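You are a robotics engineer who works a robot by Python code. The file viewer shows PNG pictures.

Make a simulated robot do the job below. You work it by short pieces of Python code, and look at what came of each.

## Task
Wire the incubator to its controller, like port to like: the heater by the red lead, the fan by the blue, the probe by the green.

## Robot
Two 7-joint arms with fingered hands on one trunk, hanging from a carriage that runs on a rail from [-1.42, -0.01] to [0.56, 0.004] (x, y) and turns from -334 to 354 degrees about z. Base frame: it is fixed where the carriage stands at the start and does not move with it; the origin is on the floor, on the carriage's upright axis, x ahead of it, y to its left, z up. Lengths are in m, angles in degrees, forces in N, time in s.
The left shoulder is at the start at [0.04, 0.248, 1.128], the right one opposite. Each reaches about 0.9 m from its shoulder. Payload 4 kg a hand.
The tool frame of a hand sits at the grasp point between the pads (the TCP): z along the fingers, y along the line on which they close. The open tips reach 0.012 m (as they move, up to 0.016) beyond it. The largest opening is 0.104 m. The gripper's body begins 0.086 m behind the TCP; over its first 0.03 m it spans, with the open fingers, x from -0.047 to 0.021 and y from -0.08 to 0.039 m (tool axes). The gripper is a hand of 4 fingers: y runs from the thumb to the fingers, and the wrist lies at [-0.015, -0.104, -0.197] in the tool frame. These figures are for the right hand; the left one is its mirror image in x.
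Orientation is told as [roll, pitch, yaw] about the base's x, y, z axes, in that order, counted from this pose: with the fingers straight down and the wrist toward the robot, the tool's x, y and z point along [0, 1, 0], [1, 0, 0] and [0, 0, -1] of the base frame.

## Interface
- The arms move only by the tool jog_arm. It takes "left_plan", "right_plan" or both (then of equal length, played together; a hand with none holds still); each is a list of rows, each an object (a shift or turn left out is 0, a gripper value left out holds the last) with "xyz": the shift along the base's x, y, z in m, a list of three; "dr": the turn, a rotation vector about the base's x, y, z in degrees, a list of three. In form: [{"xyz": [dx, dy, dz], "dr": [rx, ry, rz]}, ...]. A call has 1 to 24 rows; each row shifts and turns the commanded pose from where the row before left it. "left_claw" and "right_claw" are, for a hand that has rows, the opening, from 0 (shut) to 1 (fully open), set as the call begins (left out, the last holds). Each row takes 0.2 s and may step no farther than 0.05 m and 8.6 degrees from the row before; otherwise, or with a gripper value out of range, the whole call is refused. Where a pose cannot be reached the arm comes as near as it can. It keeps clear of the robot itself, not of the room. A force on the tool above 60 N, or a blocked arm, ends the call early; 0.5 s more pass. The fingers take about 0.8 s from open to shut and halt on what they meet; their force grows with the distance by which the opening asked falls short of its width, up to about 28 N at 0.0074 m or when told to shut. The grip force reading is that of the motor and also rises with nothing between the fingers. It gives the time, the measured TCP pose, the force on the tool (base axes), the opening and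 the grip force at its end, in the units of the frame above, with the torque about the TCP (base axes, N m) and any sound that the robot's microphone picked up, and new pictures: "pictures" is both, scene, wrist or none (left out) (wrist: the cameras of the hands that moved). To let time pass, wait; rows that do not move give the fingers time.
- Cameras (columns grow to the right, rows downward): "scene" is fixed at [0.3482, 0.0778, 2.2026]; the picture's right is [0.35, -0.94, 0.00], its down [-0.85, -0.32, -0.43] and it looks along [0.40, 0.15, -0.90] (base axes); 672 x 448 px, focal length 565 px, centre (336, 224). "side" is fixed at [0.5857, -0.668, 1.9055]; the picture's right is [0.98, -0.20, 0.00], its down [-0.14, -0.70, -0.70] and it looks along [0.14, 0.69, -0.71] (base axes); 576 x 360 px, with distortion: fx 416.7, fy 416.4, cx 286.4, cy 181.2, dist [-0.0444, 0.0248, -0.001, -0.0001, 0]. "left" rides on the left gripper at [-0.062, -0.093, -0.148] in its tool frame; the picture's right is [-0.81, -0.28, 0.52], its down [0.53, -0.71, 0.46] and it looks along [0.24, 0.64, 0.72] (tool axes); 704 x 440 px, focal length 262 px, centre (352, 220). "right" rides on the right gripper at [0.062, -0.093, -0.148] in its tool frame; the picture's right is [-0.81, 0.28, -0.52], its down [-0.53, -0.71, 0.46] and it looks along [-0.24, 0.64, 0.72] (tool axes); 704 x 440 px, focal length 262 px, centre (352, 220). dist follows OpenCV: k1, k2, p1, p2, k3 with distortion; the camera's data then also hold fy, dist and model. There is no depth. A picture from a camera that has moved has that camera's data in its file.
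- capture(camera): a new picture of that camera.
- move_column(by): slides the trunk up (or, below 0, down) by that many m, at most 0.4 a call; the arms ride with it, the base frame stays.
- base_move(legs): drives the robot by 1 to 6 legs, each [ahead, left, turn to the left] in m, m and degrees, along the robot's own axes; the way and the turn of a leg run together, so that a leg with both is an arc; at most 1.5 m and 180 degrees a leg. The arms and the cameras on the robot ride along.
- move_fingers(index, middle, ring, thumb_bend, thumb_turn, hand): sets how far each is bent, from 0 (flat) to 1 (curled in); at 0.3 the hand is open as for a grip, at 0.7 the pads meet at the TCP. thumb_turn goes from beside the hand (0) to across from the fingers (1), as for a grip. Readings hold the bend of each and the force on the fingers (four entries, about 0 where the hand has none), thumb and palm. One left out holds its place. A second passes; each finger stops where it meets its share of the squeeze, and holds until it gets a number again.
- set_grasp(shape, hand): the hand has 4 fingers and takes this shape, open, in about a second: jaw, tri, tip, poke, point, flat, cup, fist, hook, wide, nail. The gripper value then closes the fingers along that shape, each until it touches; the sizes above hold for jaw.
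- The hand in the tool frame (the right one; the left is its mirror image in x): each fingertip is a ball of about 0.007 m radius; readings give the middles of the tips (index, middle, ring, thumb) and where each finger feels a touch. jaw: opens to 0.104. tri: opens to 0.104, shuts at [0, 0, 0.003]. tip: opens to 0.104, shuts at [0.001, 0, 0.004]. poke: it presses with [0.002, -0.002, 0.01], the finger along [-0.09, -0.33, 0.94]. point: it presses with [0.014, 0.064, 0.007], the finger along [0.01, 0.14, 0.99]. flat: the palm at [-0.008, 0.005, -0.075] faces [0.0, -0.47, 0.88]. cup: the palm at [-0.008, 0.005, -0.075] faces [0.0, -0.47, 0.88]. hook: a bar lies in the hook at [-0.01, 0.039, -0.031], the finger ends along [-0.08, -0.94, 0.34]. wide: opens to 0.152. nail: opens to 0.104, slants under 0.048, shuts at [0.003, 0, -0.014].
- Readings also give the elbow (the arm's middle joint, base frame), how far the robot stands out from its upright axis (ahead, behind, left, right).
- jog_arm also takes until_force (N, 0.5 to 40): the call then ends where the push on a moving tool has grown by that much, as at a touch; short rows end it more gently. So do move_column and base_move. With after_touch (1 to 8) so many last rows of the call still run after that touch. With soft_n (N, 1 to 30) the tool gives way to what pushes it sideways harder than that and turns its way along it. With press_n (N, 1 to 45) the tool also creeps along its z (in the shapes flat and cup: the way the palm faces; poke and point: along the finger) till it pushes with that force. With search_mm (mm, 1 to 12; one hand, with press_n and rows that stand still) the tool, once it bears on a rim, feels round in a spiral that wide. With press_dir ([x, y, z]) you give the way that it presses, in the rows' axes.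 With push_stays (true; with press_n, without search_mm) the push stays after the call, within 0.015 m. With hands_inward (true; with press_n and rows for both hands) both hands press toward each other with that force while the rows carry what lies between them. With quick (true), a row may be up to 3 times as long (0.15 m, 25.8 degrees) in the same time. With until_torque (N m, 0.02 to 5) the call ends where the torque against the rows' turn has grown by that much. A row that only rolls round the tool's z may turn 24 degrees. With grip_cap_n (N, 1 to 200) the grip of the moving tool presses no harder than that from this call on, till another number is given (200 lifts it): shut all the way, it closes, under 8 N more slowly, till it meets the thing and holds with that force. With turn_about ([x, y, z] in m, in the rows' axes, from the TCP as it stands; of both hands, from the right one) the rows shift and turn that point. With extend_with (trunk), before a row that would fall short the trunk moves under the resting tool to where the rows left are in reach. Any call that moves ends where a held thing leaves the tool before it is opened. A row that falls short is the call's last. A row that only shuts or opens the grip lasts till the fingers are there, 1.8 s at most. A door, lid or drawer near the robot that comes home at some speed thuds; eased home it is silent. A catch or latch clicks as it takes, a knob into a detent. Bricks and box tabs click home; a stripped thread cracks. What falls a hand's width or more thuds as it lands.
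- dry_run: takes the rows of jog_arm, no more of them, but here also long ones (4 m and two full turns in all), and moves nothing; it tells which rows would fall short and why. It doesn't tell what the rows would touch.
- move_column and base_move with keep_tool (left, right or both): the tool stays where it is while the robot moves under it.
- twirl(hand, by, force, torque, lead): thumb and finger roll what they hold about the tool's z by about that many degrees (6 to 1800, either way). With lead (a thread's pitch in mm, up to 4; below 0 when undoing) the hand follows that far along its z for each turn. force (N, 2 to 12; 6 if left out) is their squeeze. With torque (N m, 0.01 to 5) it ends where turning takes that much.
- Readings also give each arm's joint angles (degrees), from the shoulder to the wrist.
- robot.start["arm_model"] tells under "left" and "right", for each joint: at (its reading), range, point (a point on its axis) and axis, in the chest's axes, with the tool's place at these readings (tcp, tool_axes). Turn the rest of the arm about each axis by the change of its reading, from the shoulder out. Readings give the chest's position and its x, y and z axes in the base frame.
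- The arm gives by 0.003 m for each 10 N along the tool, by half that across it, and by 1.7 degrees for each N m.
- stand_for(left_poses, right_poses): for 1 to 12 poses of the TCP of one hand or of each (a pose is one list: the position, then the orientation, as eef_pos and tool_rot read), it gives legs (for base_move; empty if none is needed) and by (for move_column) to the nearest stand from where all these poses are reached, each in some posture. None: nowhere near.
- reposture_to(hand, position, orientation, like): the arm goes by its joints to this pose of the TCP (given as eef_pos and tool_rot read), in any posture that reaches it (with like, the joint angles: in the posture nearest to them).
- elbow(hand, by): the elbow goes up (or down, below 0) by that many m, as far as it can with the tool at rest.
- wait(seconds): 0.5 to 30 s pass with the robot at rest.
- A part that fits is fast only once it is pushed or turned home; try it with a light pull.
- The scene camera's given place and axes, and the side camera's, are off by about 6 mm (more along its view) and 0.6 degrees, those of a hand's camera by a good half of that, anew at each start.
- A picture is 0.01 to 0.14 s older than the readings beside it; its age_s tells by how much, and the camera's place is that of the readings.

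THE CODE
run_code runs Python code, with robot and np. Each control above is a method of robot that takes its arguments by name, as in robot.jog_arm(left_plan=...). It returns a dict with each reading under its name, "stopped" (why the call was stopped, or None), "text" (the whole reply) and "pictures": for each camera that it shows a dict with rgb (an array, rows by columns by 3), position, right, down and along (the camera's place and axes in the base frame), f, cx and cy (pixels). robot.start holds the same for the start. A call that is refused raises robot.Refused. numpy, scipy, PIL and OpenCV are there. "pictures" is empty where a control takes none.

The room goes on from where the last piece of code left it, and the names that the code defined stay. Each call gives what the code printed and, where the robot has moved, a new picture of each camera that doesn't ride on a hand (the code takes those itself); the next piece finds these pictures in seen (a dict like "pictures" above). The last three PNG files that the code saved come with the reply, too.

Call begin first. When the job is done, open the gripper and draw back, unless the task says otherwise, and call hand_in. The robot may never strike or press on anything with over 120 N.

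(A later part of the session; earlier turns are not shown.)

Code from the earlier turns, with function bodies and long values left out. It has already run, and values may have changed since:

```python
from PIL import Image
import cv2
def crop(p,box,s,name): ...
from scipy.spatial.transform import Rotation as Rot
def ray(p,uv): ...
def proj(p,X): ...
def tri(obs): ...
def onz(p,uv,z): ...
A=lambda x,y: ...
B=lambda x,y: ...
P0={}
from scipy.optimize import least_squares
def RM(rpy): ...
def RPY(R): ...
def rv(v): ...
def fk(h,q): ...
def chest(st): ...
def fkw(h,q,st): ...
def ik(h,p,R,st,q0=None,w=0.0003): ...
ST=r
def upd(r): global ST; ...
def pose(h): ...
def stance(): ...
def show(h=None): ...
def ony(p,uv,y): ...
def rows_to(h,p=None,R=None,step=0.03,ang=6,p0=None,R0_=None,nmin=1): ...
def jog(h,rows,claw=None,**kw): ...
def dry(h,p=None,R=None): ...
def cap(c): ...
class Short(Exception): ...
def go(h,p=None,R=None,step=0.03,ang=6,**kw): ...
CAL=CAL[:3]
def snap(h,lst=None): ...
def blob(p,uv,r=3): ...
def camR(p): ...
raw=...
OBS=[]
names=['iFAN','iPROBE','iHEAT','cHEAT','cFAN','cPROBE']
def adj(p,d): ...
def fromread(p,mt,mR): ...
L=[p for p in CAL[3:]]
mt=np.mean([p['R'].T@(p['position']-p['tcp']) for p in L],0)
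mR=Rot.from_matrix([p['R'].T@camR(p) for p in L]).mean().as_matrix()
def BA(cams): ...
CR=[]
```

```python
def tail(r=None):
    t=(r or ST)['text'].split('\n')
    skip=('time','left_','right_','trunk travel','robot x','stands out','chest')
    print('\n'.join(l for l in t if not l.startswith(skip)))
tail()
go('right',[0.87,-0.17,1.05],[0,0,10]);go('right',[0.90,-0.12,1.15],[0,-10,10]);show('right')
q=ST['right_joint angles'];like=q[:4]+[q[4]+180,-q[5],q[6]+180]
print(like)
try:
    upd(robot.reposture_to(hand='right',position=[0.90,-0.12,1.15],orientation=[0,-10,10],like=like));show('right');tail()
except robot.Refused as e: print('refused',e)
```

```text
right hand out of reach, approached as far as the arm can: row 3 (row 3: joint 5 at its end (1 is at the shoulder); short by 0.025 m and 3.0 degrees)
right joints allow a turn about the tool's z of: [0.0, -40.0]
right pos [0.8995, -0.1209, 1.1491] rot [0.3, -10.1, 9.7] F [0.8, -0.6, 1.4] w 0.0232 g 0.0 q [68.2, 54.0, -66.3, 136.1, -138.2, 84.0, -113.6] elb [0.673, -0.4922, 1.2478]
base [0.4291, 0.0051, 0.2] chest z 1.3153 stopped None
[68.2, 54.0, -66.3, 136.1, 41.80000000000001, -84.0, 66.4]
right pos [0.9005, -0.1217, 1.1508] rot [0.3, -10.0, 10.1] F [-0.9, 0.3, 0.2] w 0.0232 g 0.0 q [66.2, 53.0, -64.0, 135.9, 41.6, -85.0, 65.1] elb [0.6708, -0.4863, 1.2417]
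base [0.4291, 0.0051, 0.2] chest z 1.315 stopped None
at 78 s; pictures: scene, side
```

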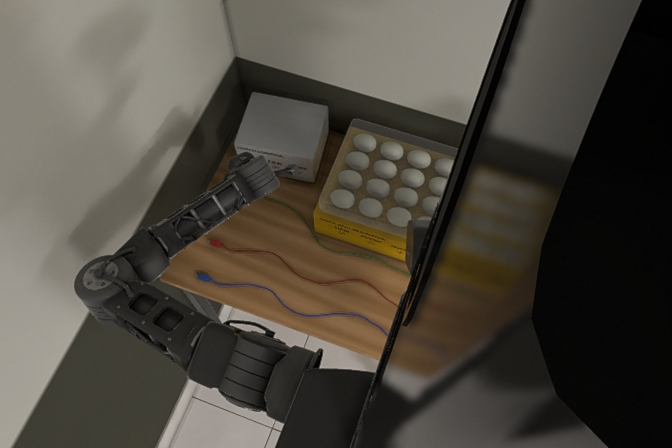

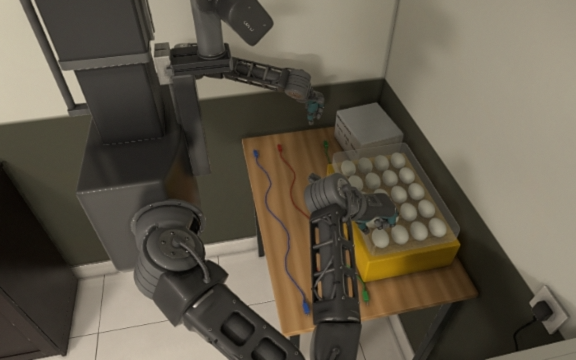

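```python
go('right',[0.86,-0.20,1.0],[0,-5,10])
CR=[]
for p,o in [([0.82,-0.20,0.88],[0,-10,0]),([0.90,-0.20,0.84],[0,-25,0]),([0.84,-0.16,0.85],[0,0,25])]:
    go('right',p,o);show('right');snap('right',CR)
for n,p in zip('abc',CR): crop(p,(0,0,480,440),2.6,n+'.png')
```

```text
right pos [0.8195, -0.1988, 0.8813] rot [-0.1, -10.2, 0.0] F [-0.7, -0.1, 0.1] w 0.0232 g 0.1 q [31.4, 63.8, -81.7, 130.5, -9.2, -66.2, 90.0] elb [0.5627, -0.5246, 1.1759]
base [0.4291, 0.0051, 0.2] chest z 1.3181 stopped None
right pos [0.9001, -0.199, 0.8371] rot [-0.1, -24.7, 0.1] F [-0.6, -0.5, -0.4] w 0.0232 g 0.1 q [29.6, 54.6, -82.1, 112.2, -30.4, -59.0, 101.7] elb [0.5768, -0.4914, 1.1352]
base [0.4291, 0.0051, 0.2] chest z 1.3182 stopped None
right pos [0.8385, -0.1605, 0.8514] rot [-0.1, -0.2, 25.4] F [0.4, -0.1, 0.1] w 0.0232 g 0.0 q [46.0, 59.6, -89.7, 120.2, 15.8, -46.6, 61.2] elb [0.6048, -0.5111, 1.1838]
base [0.4291, 0.0051, 0.2] chest z 1.3182 stopped None
at 85 s; pictures: scene, side, a.png, b.png, c.png
```

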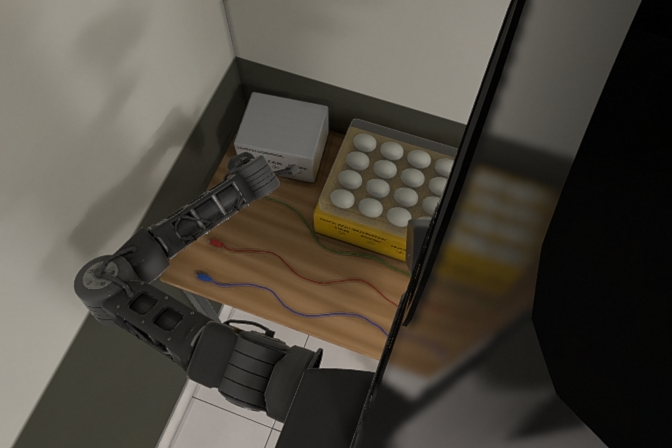

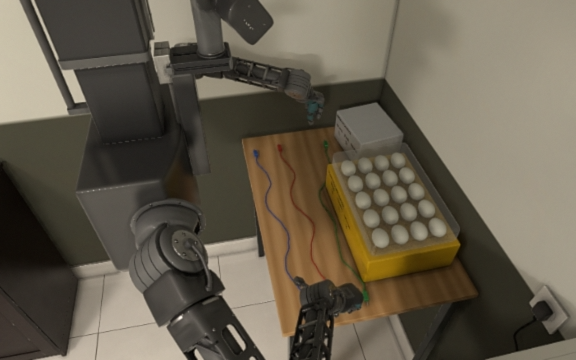

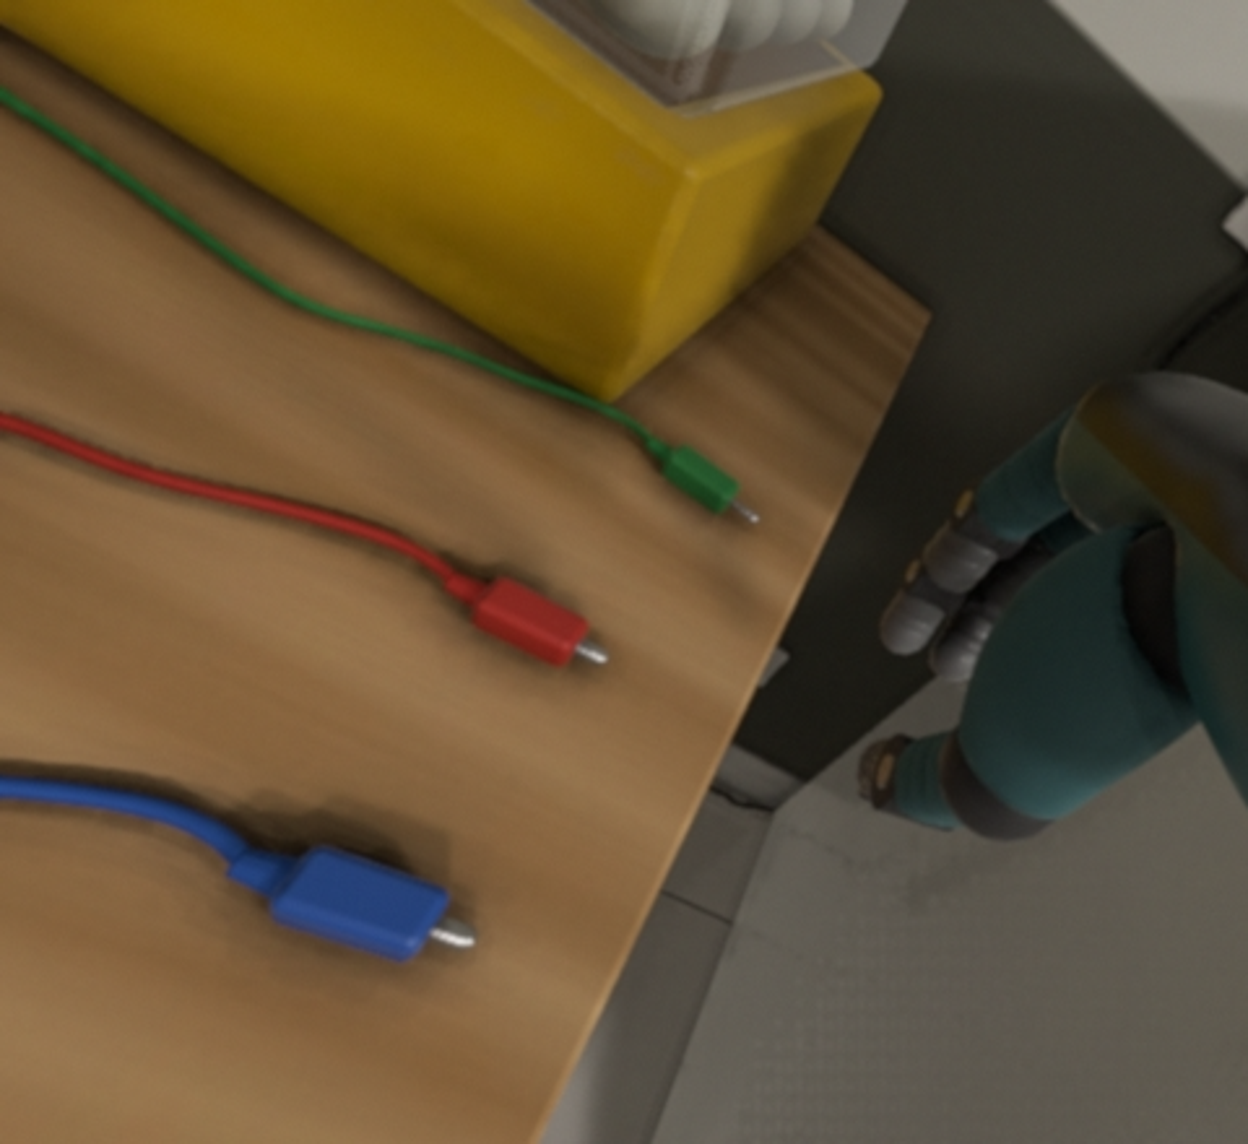

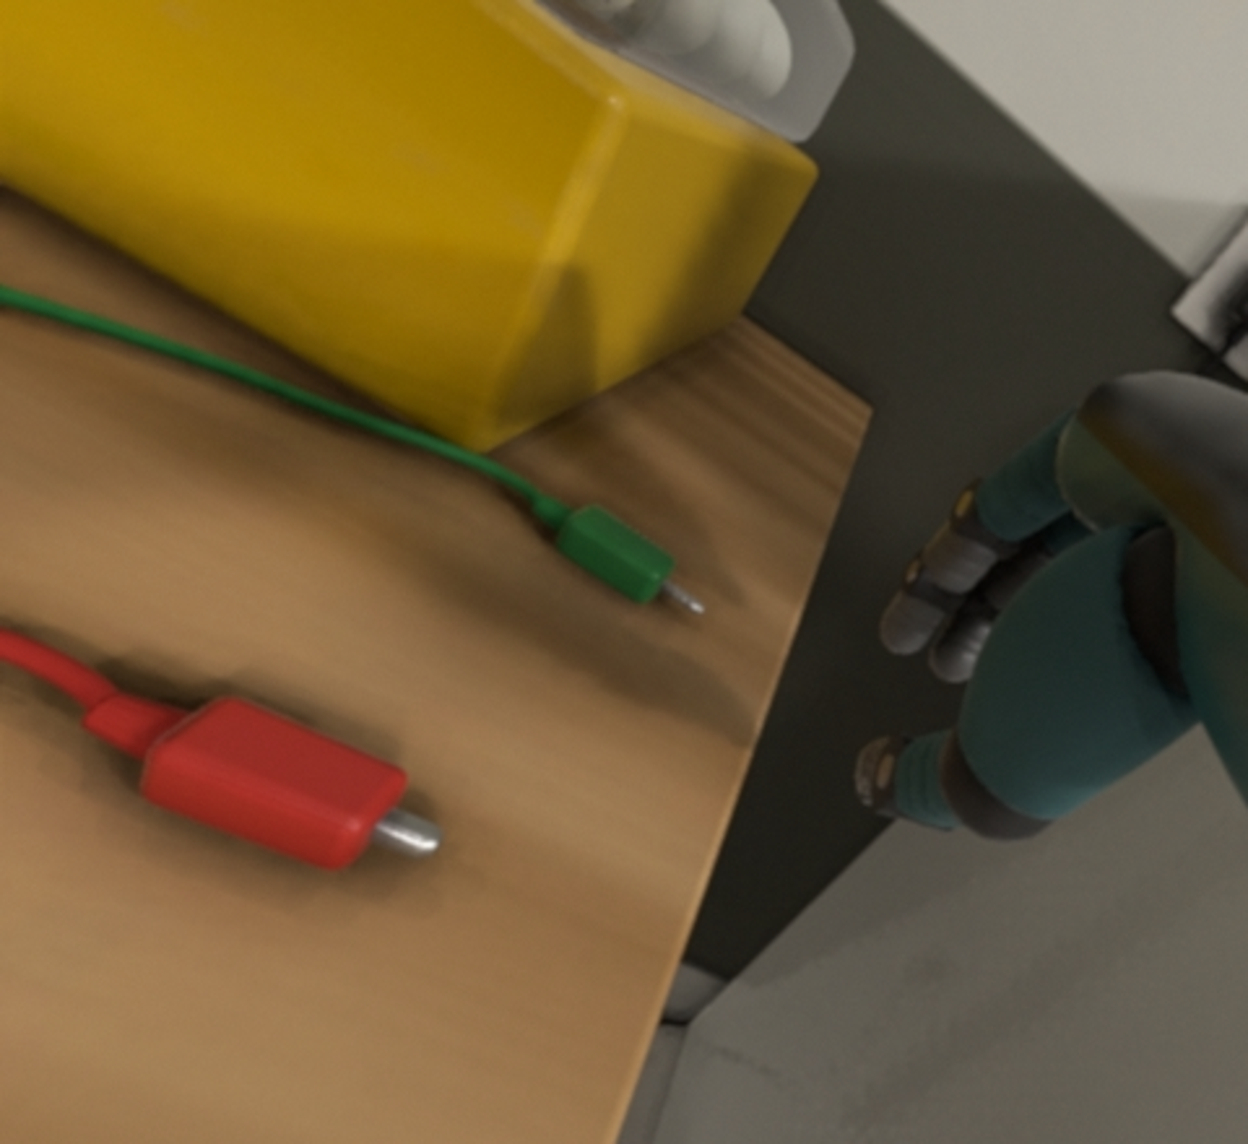

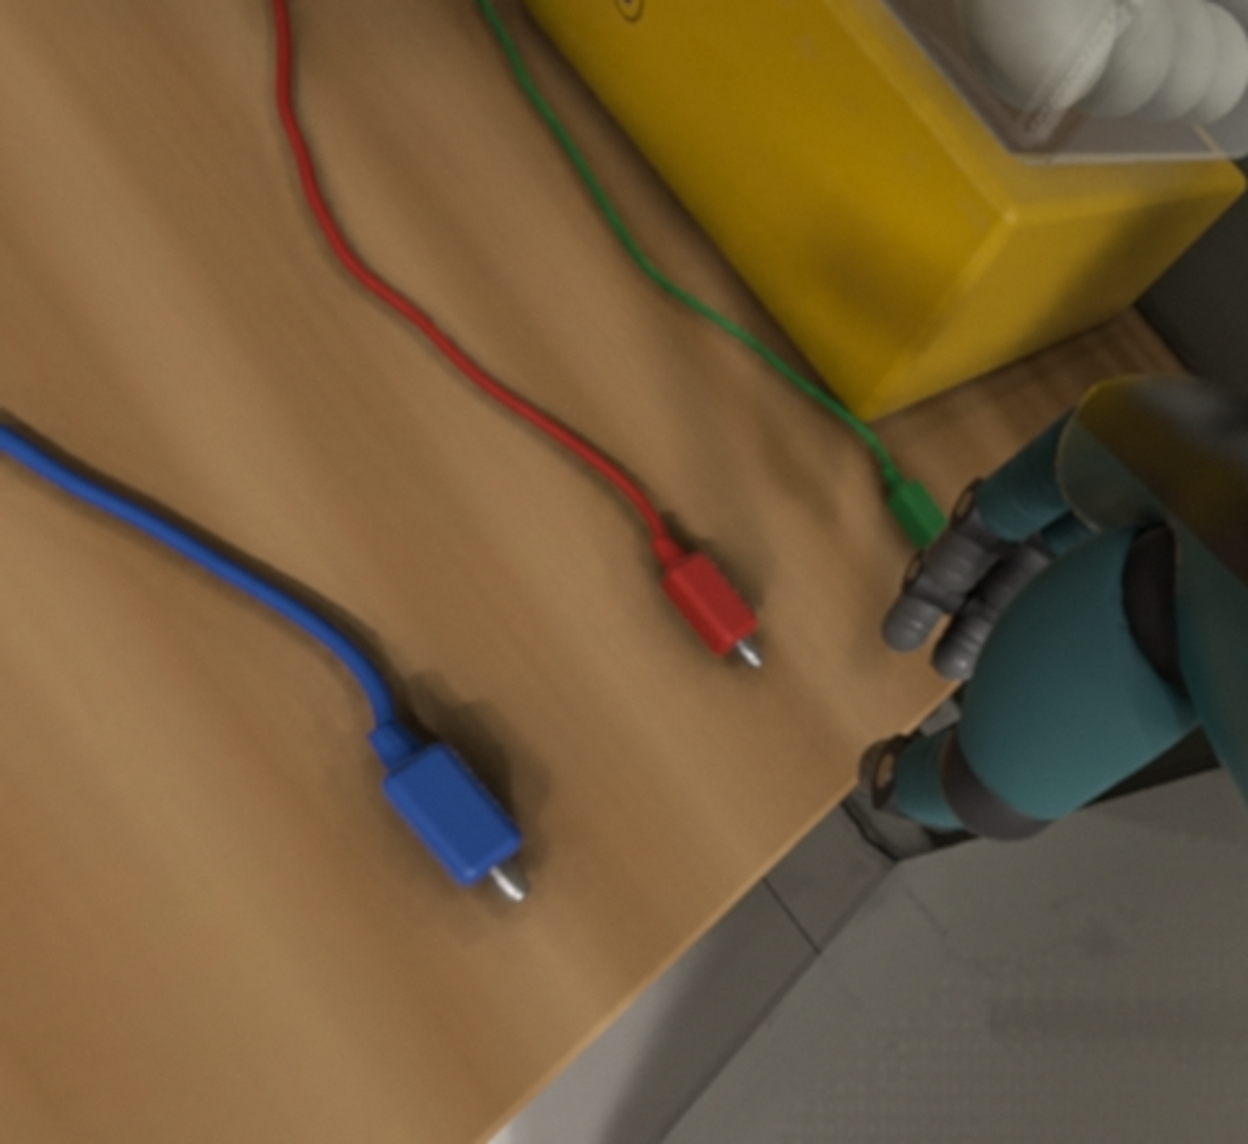

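```python
go('right',[0.82,-0.05,0.90],[0,-10,25])
for p,o in [([0.85,0.04,0.88],[0,-30,0]),([0.86,0.10,0.89],[0,-35,25]),([0.84,0.04,0.90],[0,-10,-25]),([0.83,0.17,0.90],[0,-20,55]),([0.85,0.12,0.91],[0,-5,10]),([0.84,0.14,0.89],[-25,-30,20])]:
    go('right',p,o);show('right');snap('right',CR)
Image.fromarray(np.vstack([np.hstack([CR[i]['rgb'],CR[i+1]['rgb']]) for i in (3,5,7)])).save('a.png')
```

```text
right pos [0.8514, 0.0402, 0.8796] rot [0.1, -30.1, -0.2] F [-0.6, -0.3, 0.2] w 0.0232 g 0.1 q [30.5, 19.1, -89.4, 104.9, -36.6, -86.3, 92.2] elb [0.6309, -0.3224, 1.0434]
base [0.4291, 0.0051, 0.2] chest z 1.3176 stopped None
right pos [0.859, 0.1014, 0.8901] rot [-0.4, -34.6, 25.2] F [-0.2, -0.1, 1.2] w 0.0232 g 0.0 q [39.2, 22.0, -95.3, 104.4, -36.4, -62.9, 90.7] elb [0.6641, -0.3404, 1.0755]
base [0.4291, 0.0051, 0.2] chest z 1.3176 stopped None
right pos [0.8415, 0.0399, 0.9017] rot [0.2, -10.4, -25.2] F [-0.6, 0.0, -0.4] w 0.0232 g 0.0 q [27.7, 7.0, -74.7, 101.9, -19.5, -108.0, 91.0] elb [0.6262, -0.2566, 1.0329]
base [0.4291, 0.005, 0.2] chest z 1.3176 stopped None
right pos [0.8304, 0.1706, 0.8996] rot [-0.2, -19.7, 55.1] F [-0.9, 0.2, -0.1] w 0.0232 g 0.1 q [49.2, 18.4, -92.9, 102.3, 5.0, -40.7, 54.9] elb [0.7071, -0.32, 1.1079]
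base [0.4291, 0.005, 0.2] chest z 1.3169 stopped None
right pos [0.8488, 0.1188, 0.9098] rot [0.1, -4.9, 10.2] F [-0.6, -0.2, -0.4] w 0.0232 g 0.0 q [41.0, 9.0, -81.6, 101.7, 1.9, -86.0, 74.2] elb [0.6863, -0.2662, 1.0713]
base [0.4291, 0.0051, 0.2] chest z 1.3178 stopped None
right pos [0.8394, 0.1403, 0.89] rot [-24.7, -30.3, 20.0] F [-0.7, -0.1, 0.4] w 0.0232 g 0.0 q [41.1, -2.4, -101.8, 87.3, -28.9, -96.3, 78.1] elb [0.6753, -0.2016, 1.0713]
base [0.4291, 0.0051, 0.2] chest z 1.3178 stopped None
at 101 s; pictures: scene, side, a.png
```

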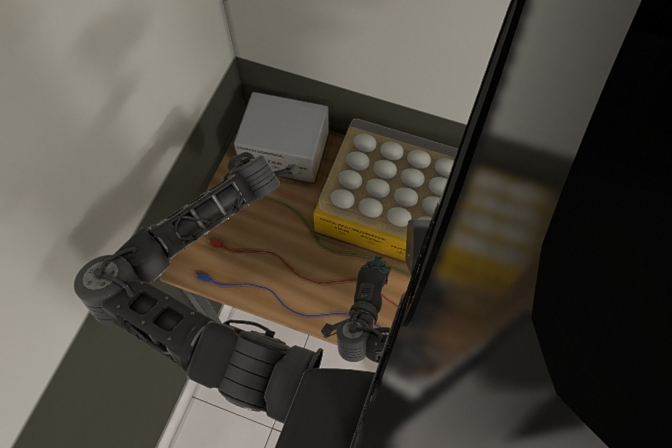

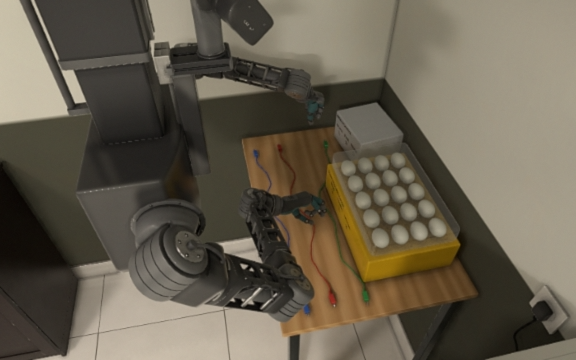

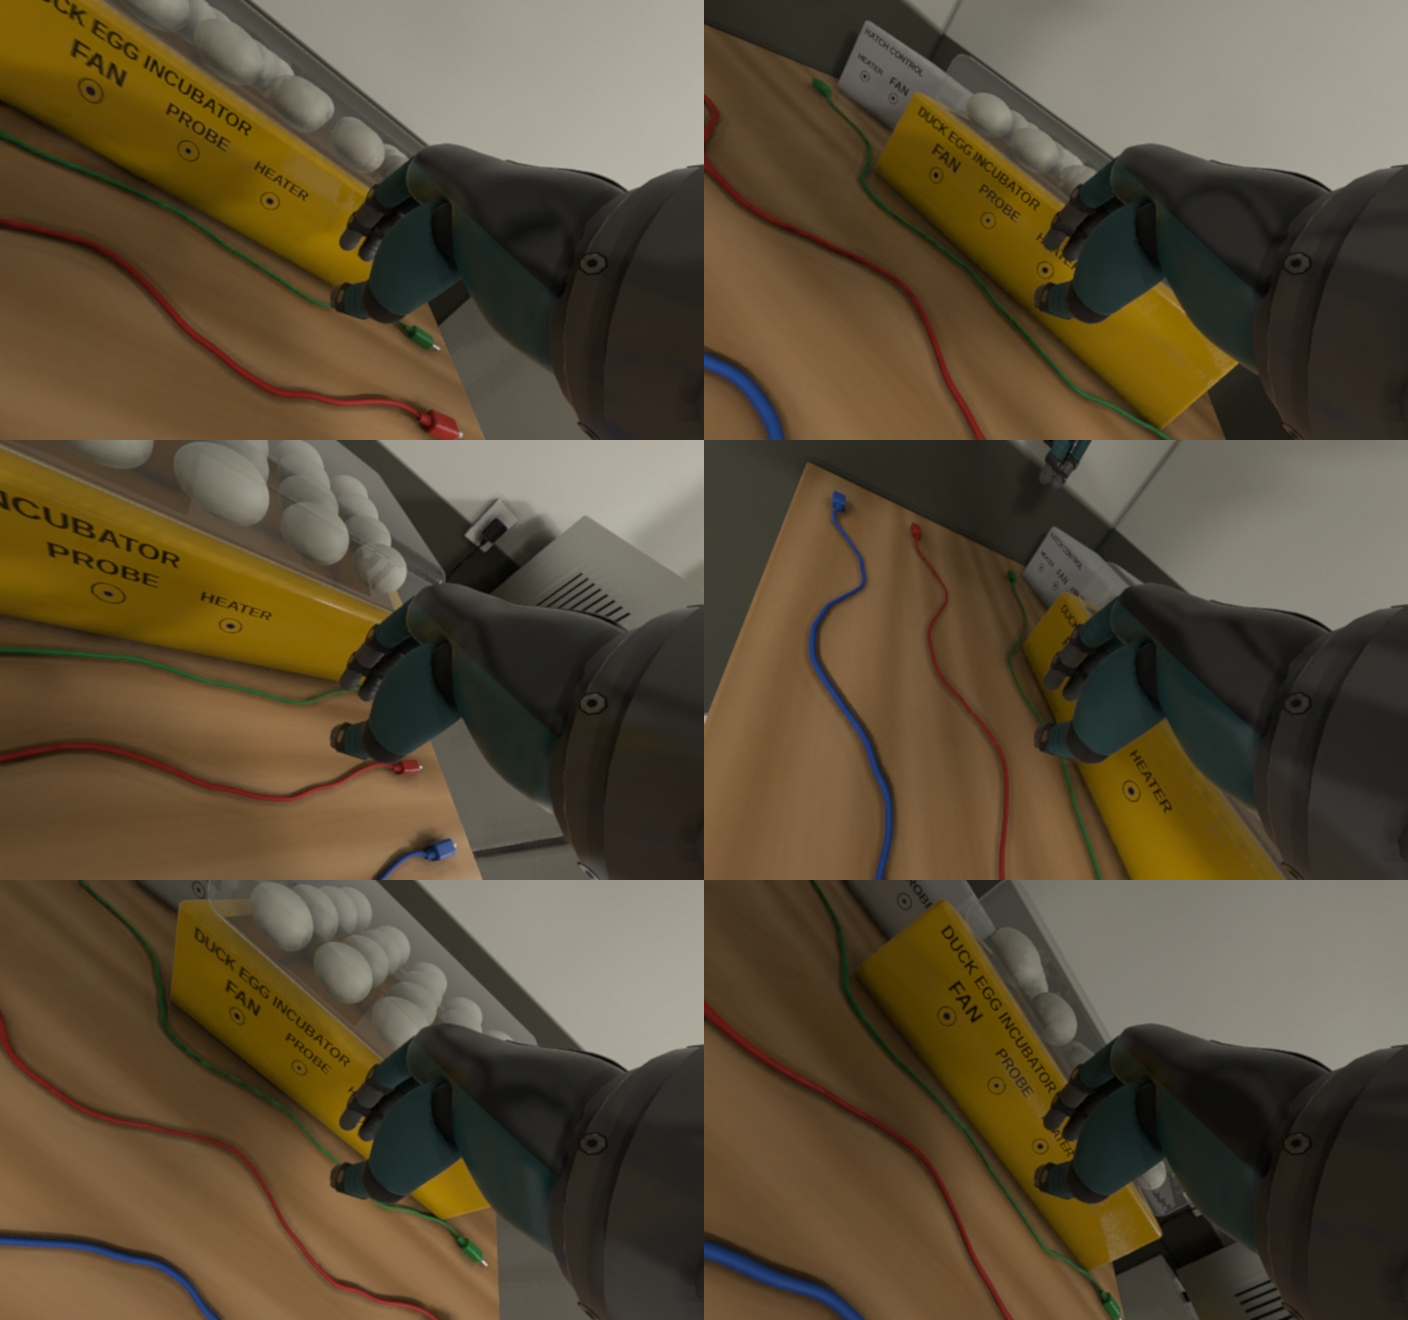

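```python
MT={'left':mt,'right':np.mean([p['R'].T@(p['position']-p['tcp']) for p in CR],0)}
MR={'left':mR,'right':Rot.from_matrix([p['R'].T@camR(p) for p in CR]).mean().as_matrix()}
def avgcam(p):
    h=p['hand'];q=fromread(p,MT[h],MR[h]);o=dict(p)
    o['position']=(p['position']+q['position'])/2
    o['right'],o['down'],o['along']=Rot.from_matrix([camR(p),camR(q)]).mean().as_matrix().T
    return o
rawR={3:{'iFAN':(90,90),'iPROBE':(188,151),'iHEAT':(270,201)},4:{'iFAN':(232,175),'iPROBE':(284,220),'iHEAT':(341,270),'cHEAT':(161,76),'cFAN':(189,98)},
5:{'iPROBE':(108,153),'iHEAT':(230,186)},6:{'iHEAT':(427,351)},7:{'iFAN':(237,136),'iPROBE':(299,188)},8:{'iFAN':(243,136),'iPROBE':(292,205),'iHEAT':(336,266),'cPROBE':(200,21)}}
VIEWS=[(avgcam(CAL[i]),{k:uv for ii,k,uv in OBS if ii==i}) for i in raw]+[(avgcam(CR[i]),{k:blob(CR[i],uv) for k,uv in d.items()}) for i,d in rawR.items()]
def ports_from(x):
    a=x[0:3];ya=x[3];sa=x[4];b=x[5:8];yb=x[8];sb=x[9]
    ta=np.array([np.sin(ya),-np.cos(ya),0]);tb=np.array([np.sin(yb),-np.cos(yb),0])
    return {'iFAN':a-sa*ta,'iPROBE':a,'iHEAT':a+sa*ta,'cHEAT':b-sb*tb,'cFAN':b,'cPROBE':b+sb*tb}
def BA2(V):
    def f(x):
        D={'left':x[:6],'right':x[6:12]};X=ports_from(x[12:22]);e=x[22:].reshape(-1,6);out=[]
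        for (p,ob),ee in zip(V,e):
            q=adj(p,D[p['hand']]+ee)
            for k,uv in ob.items(): out.append((proj(q,X[k])-uv)/0.25)
        out.append((e/np.array([5e-4]*3+[8e-4]*3)).ravel());out.append(x[:12]/np.array(([0.003]*3+[0.006]*3)*2))
        return np.concatenate(out)
    x0=np.r_[np.zeros(12),0.936,0.193,0.849,0,0.08,1.06,0.515,0.849,0.13,0.065,np.zeros(6*len(V))]
    s=least_squares(f,x0,x_scale=0.001)
    cov=np.linalg.inv(s.jac.T@s.jac);sd_=np.sqrt(np.diag(cov))
    print('chi',np.sum(s.fun**2),len(s.fun)-len(x0));print(s.x[:22]);print(sd_[:22]*1000)
    return s
s=BA2(VIEWS)
DC={'left':s.x[:6],'right':s.x[6:12]};PORT=ports_from(s.x[12:22]);YAW={'i':np.degrees(s.x[15]),'c':np.degrees(s.x[20])}
print(PORT,YAW)
def cc(p): return adj(avgcam(p),DC[p['hand']])
```

```text
chi 59.72195628871471 100
[ 0.0018 -0.0013 -0.0021  0.0044  0.0024  0.0001 -0.0016  0.0031  0.004  -0.0014 -0.0024 -0.002   0.9362  0.1937  0.8496  0.0111  0.08    1.0597
  0.516   0.8497  0.1318  0.0651]
[0.6647 0.6239 0.5136 1.5632 1.3852 1.2486 0.7269 0.7611 0.5956 1.898  1.8956 1.1233 0.3616 0.4269 0.6937 1.6191 0.1523 0.5218 0.4636 0.7631 1.8607
 0.1847]
{'iFAN': array([0.9353, 0.2737, 0.8496]), 'iPROBE': array([0.9362, 0.1937, 0.8496]), 'iHEAT': array([0.937 , 0.1138, 0.8496]), 'cHEAT': array([1.0512, 0.5806, 0.8497]), 'cFAN': array([1.0597, 0.516 , 0.8497]), 'cPROBE': array([1.0683, 0.4515, 0.8497])} {'i': np.float64(0.6349671045772827), 'c': np.float64(7.551074851698533)}
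at 101 s; pictures: none, as the robot has not moved
```

```python
from scipy.ndimage import map_coordinates
from scipy.spatial import ConvexHull
def projN(p,X):
    c=(np.atleast_2d(X)-p['position'])@camR(p)
    return np.c_[p['cx']+p['f']*c[:,0]/c[:,2],p['cy']+p['f']*c[:,1]/c[:,2]]
def iscol(c,col):
    r,g,b=c[...,0],c[...,1],c[...,2]
    if col=='r': return (r>2.0*g)&(r>1.9*b)&(r>25)
    if col=='g': return (g>1.35*r)&(g>1.3*b)&(g>18)
    return (b>1.7*r)&(b>1.3*g)&(b>25)
SG=np.array([[i,j,k] for i in(-1,1) for j in(-1,1) for k in(-1,1)],float)
def edgepts(p,c,R,dim,col,rr=0.0018,srch=5,excl=None):
    # returns (local point on inner box edge, image normal, measured edge point)
    loc=SG*(np.array(dim)/2-rr);uv=projN(p,c+loc@R.T);hull=ConvexHull(uv).vertices;out=[]
    img=p['rgb'].astype(float);cen=uv.mean(0)
    for a,b in zip(hull,np.roll(hull,-1)):
        e=uv[b]-uv[a];ln=np.linalg.norm(e)
        if ln<3: continue
        n=np.array([e[1],-e[0]])/ln
        if n@(uv[a]-cen)<0:n=-n
        for t in np.linspace(0.08,0.92,max(2,int(ln/1.5))):
            sg=SG[a]*(1-t)+SG[b]*t
            u0=silpt(p,c,R,dim,rr,sg,n)
            ts=np.arange(-srch-3,srch+3.01,0.25);P=u0+ts[:,None]*n
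            if P.min()<1 or P[:,0].max()>702 or P[:,1].max()>438: continue
            prof=np.stack([map_coordinates(img[:,:,k],[P[:,1],P[:,0]],order=1) for k in range(3)],1)
            m=iscol(prof,col);idx=np.where(m[:-1]&~m[1:])[0];idx=idx[(idx>=10)&(idx<len(ts)-11)]
            if not len(idx):continue
            i=idx[np.argmin(abs(ts[idx]))]
            if not m[i-7:i].all() or m[i+2:i+10].any():continue
            ci=prof[i-8:i-4].mean(0);co=prof[i+6:i+10].mean(0)
            g={'r':np.array([1,-1.35,0]),'g':np.array([-0.75,1,0]),'b':np.array([-0.6,0,1])}[col]
            w=(prof[i-8:i+10]-co)@g/((ci-co)@g)
            j=np.where((w[:-1]>=0.5)&(w[1:]<0.5))[0]
            if not len(j):continue
            j=j[-1];tt=ts[i-8+j]+0.25*(w[j]-0.5)/(w[j]-w[j+1])
            q=u0+tt*n
            if excl is not None and excl(q+2*n,co):continue
            out.append((sg,n,q))
    return out
def silpt(p,c,R,dim,rr,sg,n):
    X=c+R@(sg*(np.array(dim)/2-rr));C=camR(p);x=(X-p['position'])@C
    N=np.array([n[0],n[1],-(n[0]*x[0]+n[1]*x[1])/x[2]]);N/=np.linalg.norm(N);x=x+rr*N
    return np.array([p['cx']+p['f']*x[0]/x[2],p['cy']+p['f']*x[1]/x[2]])
def draw(p,c,R,dim,pin,E=None,half=45,s=8,extra=()):
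    u=projN(p,c)[0];x0,y0=int(u[0]-half),int(u[1]-half)
    M=np.array([[s,0,-x0*s],[0,s,-y0*s]],float)
    im=cv2.warpAffine(p['rgb'],M,(2*half*s,2*half*s),flags=cv2.INTER_CUBIC)
    im=np.clip(255*(im/255.)**0.7,0,255).astype(np.uint8)
    T=lambda q:tuple(np.round((np.array(q)-[x0,y0])*s).astype(int).tolist())
    uv=projN(p,c+(SG*np.array(dim)/2)@R.T)
    for i in range(8):
        for j in range(i):
            if np.abs(SG[i]-SG[j]).sum()==2: cv2.line(im,T(uv[i]),T(uv[j]),(255,255,255),1,cv2.LINE_AA)
    cv2.drawMarker(im,T(projN(p,c+R[:,0]*(dim[0]/2+pin))[0]),(0,255,255),cv2.MARKER_CROSS,12,1)
    for X in extra: cv2.drawMarker(im,T(projN(p,X)[0]),(255,0,255),cv2.MARKER_TILTED_CROSS,12,1)
    for e in E or []: cv2.circle(im,T(e[2]),2,(255,255,0),-1)
    return im
def fitflat(cams,col,c,yaw,dim,fitdim=False,zfix=None,it=4):
    x=np.r_[c,np.radians(yaw),dim,np.zeros(3*len(cams))];d0=np.array(dim)
    def un(x): return x[:3],rv([0,0,np.degrees(x[3])]),x[4:7],x[7:].reshape(-1,3)
    for k in range(it):
        c,R,dm,o=un(x);E=[edgepts(p,c+oo,R,dm,col,srch=8 if k==0 else 4) for p,oo in zip(cams,o)]
        def f(x):
            c,R,dm,o=un(x)
            r=[(silpt(p,c+oo,R,dm,0.0018,sg,n)-q)@n/0.5 for p,oo,e in zip(cams,o,E) for sg,n,q in e]
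            return np.r_[r,(dm-d0)/(0.005 if fitdim else 1e-5),o.ravel()/0.0004,0 if zfix is None else (c[2]-zfix)/0.0002]
        s=least_squares(f,x,x_scale=np.r_[[1e-3]*3,0.02,[1e-3]*(len(x)-4)],loss='soft_l1');x=s.x
    c,R,dm,o=un(x)
    return c,np.degrees(x[3]),dm,[draw(p,c+oo,R,dm,PIN[col],e,half=45,s=5) for p,oo,e in zip(cams,o,E)]
PIN={'r':0.010,'b':0.010,'g':0.014}
C3=[cc(p) for p in CR[:3]];K=lambda x,y:(x/2.6,y/2.6)
tips={'r':tri([(C3[0],K(606,660)),(C3[1],K(438,843)),(C3[2],K(759,664))]),'g':tri([(C3[0],K(758,520)),(C3[1],K(703,611))]),'b':tri([(C3[0],K(474,941)),(C3[2],K(519,897))])}
cen={'r':tri([(C3[0],K(530,622)),(C3[1],K(275,782)),(C3[2],K(711,605))]),'g':tri([(C3[0],K(700,480)),(C3[1],K(614,554))]),'b':tri([(C3[0],K(360,903)),(C3[2],K(453,815))])}
print(tips,cen)
ims=[];PL={}
for col,vs in (('r',[0,1,2]),('g',[0,1,7]),('b',[0,2,5])):
    d=tips[col][0]-cen[col][0]
    c,yw,dm,im=fitflat([cc(CR[i]) for i in vs],col,cen[col][0],np.degrees(np.arctan2(d[1],d[0])),[0.028,0.016,0.013],True)
    print(col,c,yw,dm,'tip dist',np.linalg.norm(tips[col][0]-c));ims.append(np.hstack(im));PL[col+'R']=(c,yw)
Image.fromarray(np.vstack(ims)).save('a.png')
```

```text
{'r': (array([ 0.8304, -0.1266,  0.8113]), [[-0.1, -0.1], [0.4, 0.1], [-0.1, -0.0]]), 'g': (array([ 0.9328, -0.1429,  0.8022]), [[0.1, 0.1], [-0.1, -0.1]]), 'b': (array([ 0.7509, -0.1397,  0.8145]), [[-0.0, -0.0], [0.0, 0.1]])} {'r': (array([ 0.8295, -0.103 ,  0.8108]), [[0.4, 0.4], [2.2, -0.3], [-1.0, -0.7]]), 'g': (array([ 0.9312, -0.1134,  0.8048]), [[-0.4, -0.1], [0.6, 0.1]]), 'b': (array([ 0.7508, -0.1156,  0.8074]), [[0.7, 0.7], [-0.2, -0.9]])}
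r [ 0.8343 -0.1008  0.8028] -87.8468595118858 [0.0299 0.0132 0.0137] tip dist 0.02749992199182687
g [ 0.9298 -0.1134  0.8066] -95.72183910602462 [0.0291 0.0114 0.0131] tip dist 0.03001179891624222
b [ 0.7511 -0.1154  0.8071] -86.67604121944184 [0.0292 0.0123 0.0155] tip dist 0.025363742003613483
at 101 s; pictures: a.png
```

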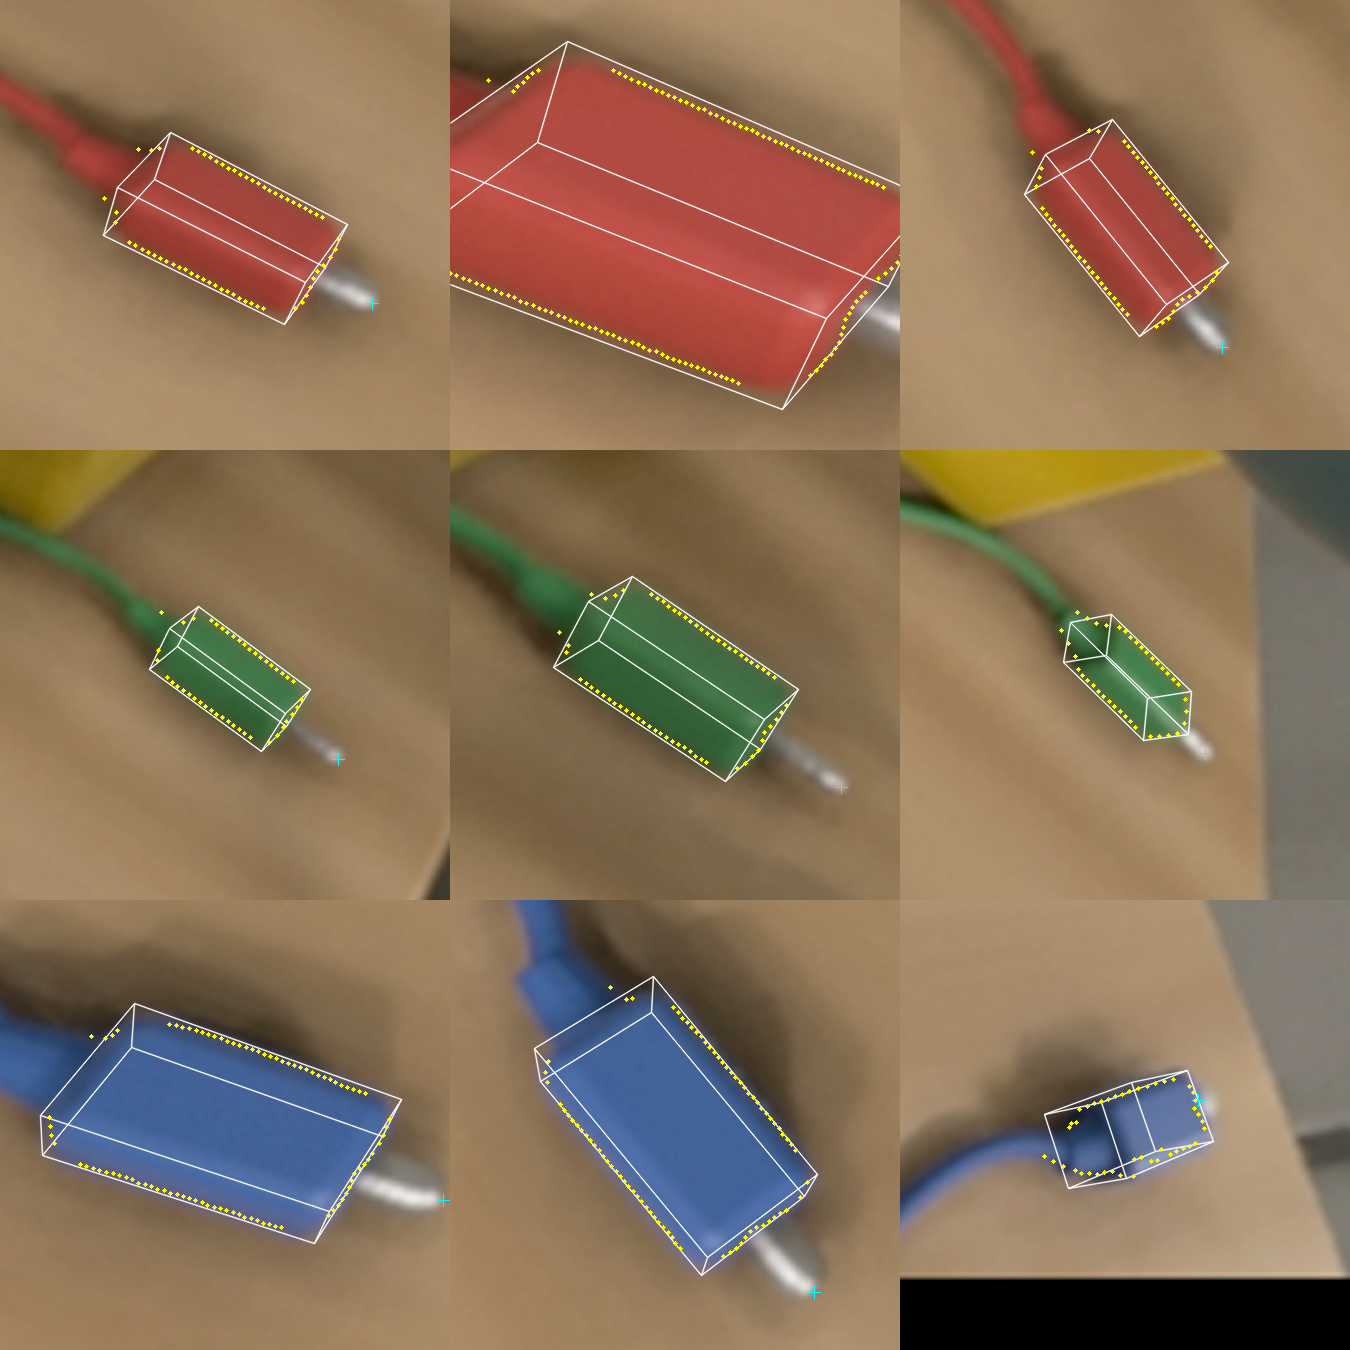

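```python
print('table z',tri([(C3[0],K(608,398)),(C3[1],K(480,452)),(C3[2],K(866,420))]))
t=30
T={'iHEAT':([0.915,0.114,0.85],[-t,0,90.6]),'iFAN':([0.915,0.274,0.85],[-t,0,90.6]),'cHEAT':([1.03,0.578,0.85],[-t,0,97.5]),'cPROBE':([1.047,0.449,0.85],[-t,0,97.5]),
'bR':([0.751,-0.11,0.81],[-t,0,3]),'rR':([0.833,-0.095,0.81],[-t,0,2]),'bL':([0.71,0.58,0.81],[-t,0,180]),'rL':([0.81,0.59,0.81],[-t,0,180]),'gL2':([0.9,0.52,0.81],[-t,0,140])}
for st in [stance(),(0.43,0,1.22),(0.43,15,1.3),(0.33,15,1.25)]:
    print(st)
    for k,(p,o) in T.items():
        q,e,ea,pts=ik('left',np.array(p),RM(o),st,q0=[10,35,-40,100,0,-80,110])
        print(' ',k,np.round(q),round(e,3),round(ea,1),'elbow',pts[3].round(2),'wrist',pts[5].round(2))
go('right',[0.84,0.0,0.88],[0,-35,15]);show('right')
upd(robot.set_grasp(shape='tip',hand='left'));jog('left',[{}]*4,claw=0.3)
go('left',[0.86,0.40,0.95],[-30,0,30]);go('left',[0.85,0.22,0.86],[-30,0,5]);show('left')
a=snap('right');b=snap('left');crop(a,(0,0,480,330),2.8,'a.png');crop(b,(0,0,704,440),2,'b.png')
```

```text
table z (array([ 0.9521, -0.0621,  0.7969]), [[-0.0, 0.6], [-0.3, -0.1], [0.4, -0.4]])
(0.4291, 0.2, 1.3178)
  iHEAT [  4.  -4. -35.  92. -48. -96. 130.] 0.0 0.0 elbow [0.52 0.21 1.  ] wrist [0.8  0.01 1.01]
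  iFAN [  3.  24. -33. 105. -25. -95. 133.] 0.0 0.0 elbow [0.51 0.37 1.02] wrist [0.8  0.17 1.01]
  cHEAT [ 22.  41. -25.  69.  -0. -67. 125.] 0.0 0.0 elbow [0.59 0.46 1.09] wrist [0.93 0.46 1.01]
  cPROBE [ 24.  31. -30.  75.  -8. -79. 130.] 0.0 0.0 elbow [0.61 0.41 1.07] wrist [0.95 0.33 1.01]
  bR [  8.  19. -72. 105. -21. -57.  96.] 0.0 0.0 elbow [0.52 0.33 1.01] wrist [ 0.64 -0.    0.97]
  rR [ 16.  18. -67.  98.  -9. -51.  90.] 0.0 0.0 elbow [0.57 0.33 1.02] wrist [0.72 0.01 0.97]
  bL [ 12.  -7.  45.  87. -59. -99. 143.] 0.0 0.0 elbow [0.56 0.23 1.  ] wrist [0.81 0.47 0.97]
  rL [ 30.  -3.  50.  63. -69. -95. 149.] 0.0 0.0 elbow [0.65 0.26 1.05] wrist [0.91 0.48 0.97]
  gL2 [ 12.  10.   6.  76. -37. -95. 141.] 0.0 0.0 elbow [0.56 0.31 1.01] wrist [0.91 0.37 0.97]
(0.43, 0, 1.22)
  iHEAT [   3.  -10.  -32.  105.  -55. -103.  115.] 0.0 0.1 elbow [0.51 0.18 0.91] wrist [0.8  0.01 1.01]
  iFAN [ -3.   2. -15. 118. -42. -95. 104.] 0.0 0.0 elbow [0.48 0.25 0.89] wrist [0.8  0.17 1.01]
  cHEAT [ 21.  47. -19.  83.   5. -78. 119.] 0.0 0.0 elbow [0.58 0.48 1.02] wrist [0.93 0.46 1.01]
  cPROBE [ 26.  36. -26.  88.  -4. -91. 124.] 0.0 0.0 elbow [0.61 0.43 0.99] wrist [0.95 0.33 1.01]
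  bR [ 13.  19. -72. 120. -14. -72.  91.] 0.0 0.0 elbow [0.55 0.33 0.91] wrist [ 0.64 -0.    0.97]
  rR [ 20.  20. -65. 113.  -2. -65.  85.] 0.0 0.0 elbow [0.59 0.34 0.93] wrist [0.72 0.01 0.97]
  bL [  18.  -13.   49.  101.  -70. -102.  127.] 0.0 0.0 elbow [0.59 0.2  0.92] wrist [0.81 0.47 0.97]
  rL [ 35.  -9.  53.  80. -79. -99. 135.] 0.0 0.0 elbow [0.67 0.22 0.96] wrist [0.91 0.48 0.97]
  gL2 [ 15.  -4.  21.  92. -55. -96. 119.] 0.0 0.0 elbow [0.58 0.24 0.91] wrist [0.91 0.37 0.97]
(0.43, 15, 1.3)
  iHEAT [ 16.  -6. -52.  82. -38. -99. 132.] 0.0 0.0 elbow [0.52 0.22 1.  ] wrist [0.8  0.01 1.01]
  iFAN [ 18.  16. -47.  96. -23. -94. 129.] 0.0 0.0 elbow [0.5  0.35 1.  ] wrist [0.8  0.17 1.01]
  cHEAT [ 42.  23. -36.  51.  -5. -63. 118.] 0.0 0.0 elbow [0.59 0.42 1.09] wrist [0.93 0.46 1.01]
  cPROBE [ 40.  14. -40.  58. -12. -74. 125.] 0.0 0.0 elbow [0.6  0.37 1.07] wrist [0.95 0.33 1.01]
  bR [ 12.  11. -76. 101. -13. -55.  83.] 0.0 0.0 elbow [0.47 0.3  0.98] wrist [ 0.64 -0.    0.97]
  rR [ 22.   8. -74.  91.  -1. -49.  79.] 0.0 0.0 elbow [0.53 0.3  1.  ] wrist [0.72 0.01 0.97]
  bL [  19.   -9.   28.   77.  -62. -102.  146.] 0.0 0.0 elbow [0.54 0.25 1.  ] wrist [0.81 0.47 0.97]
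  rL [ 40.  -7.  36.  46. -70. -97. 156.] 0.0 0.0 elbow [0.63 0.29 1.07] wrist [0.91 0.48 0.97]
  gL2 [ 26.   6. -13.  62. -34. -95. 143.] 0.0 0.0 elbow [0.56 0.32 1.02] wrist [0.91 0.37 0.97]
(0.33, 15, 1.25)
  iHEAT [  56.   -4.  -83.   64.   12. -100.  153.] 0.0 0.0 elbow [0.58 0.27 1.07] wrist [0.8  0.01 1.01]
  iFAN [ 36.  10. -51.  79. -13. -93. 128.] 0.0 0.0 elbow [0.49 0.34 1.  ] wrist [0.8  0.17 1.01]
  cHEAT [ 66.   8. -49.  11.   3. -46. 118.] 0.017 3.1 elbow [0.59 0.35 1.14] wrist [0.91 0.46 1.01]
  cPROBE [ 66.  -2. -56.  12.   3. -56. 127.] 0.008 1.8 elbow [0.61 0.29 1.13] wrist [0.94 0.33 1.01]
  bR [ 25.   5. -72.  94.   1. -57.  78.] 0.0 0.0 elbow [0.45 0.29 0.96] wrist [ 0.64 -0.    0.97]
  rR [ 41.   3. -78.  80.  15. -48.  80.] 0.0 0.0 elbow [0.52 0.3  1.01] wrist [0.72 0.01 0.97]
  bL [  38.  -11.   34.   59.  -72. -102.  149.] 0.0 0.0 elbow [0.53 0.27 1.01] wrist [0.81 0.47 0.97]
  rL [ 63.   0.  52.  12. -86. -93. 169.] 0.013 4.0 elbow [0.59 0.35 1.12] wrist [0.89 0.47 0.98]
  gL2 [ 55.   3. -32.  24. -17. -88. 152.] 0.0 0.0 elbow [0.58 0.32 1.09] wrist [0.91 0.37 0.97]
right pos [0.8398, -0.0001, 0.8802] rot [0.6, -34.5, 14.8] F [0.7, 0.5, 0.6] w 0.0232 g 0.1 q [43.9, 33.2, -105.5, 113.8, -38.9, -75.1, 102.6] elb [0.6623, -0.3994, 1.1025]
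base [0.4291, 0.0051, 0.2] chest z 1.3176 stopped None
left pos [0.8518, 0.2181, 0.8607] rot [-30.0, 0.3, 5.0] F [-0.4, 0.4, -0.4] w 0.0308 g 0.1 q [12.5, 68.8, -55.9, 117.6, 13.8, -26.6, 90.6] elb [0.515, 0.5459, 1.1825]
base [0.4291, 0.0051, 0.2] chest z 1.3176 stopped None
at 111 s; pictures: scene, side, a.png, b.png
```

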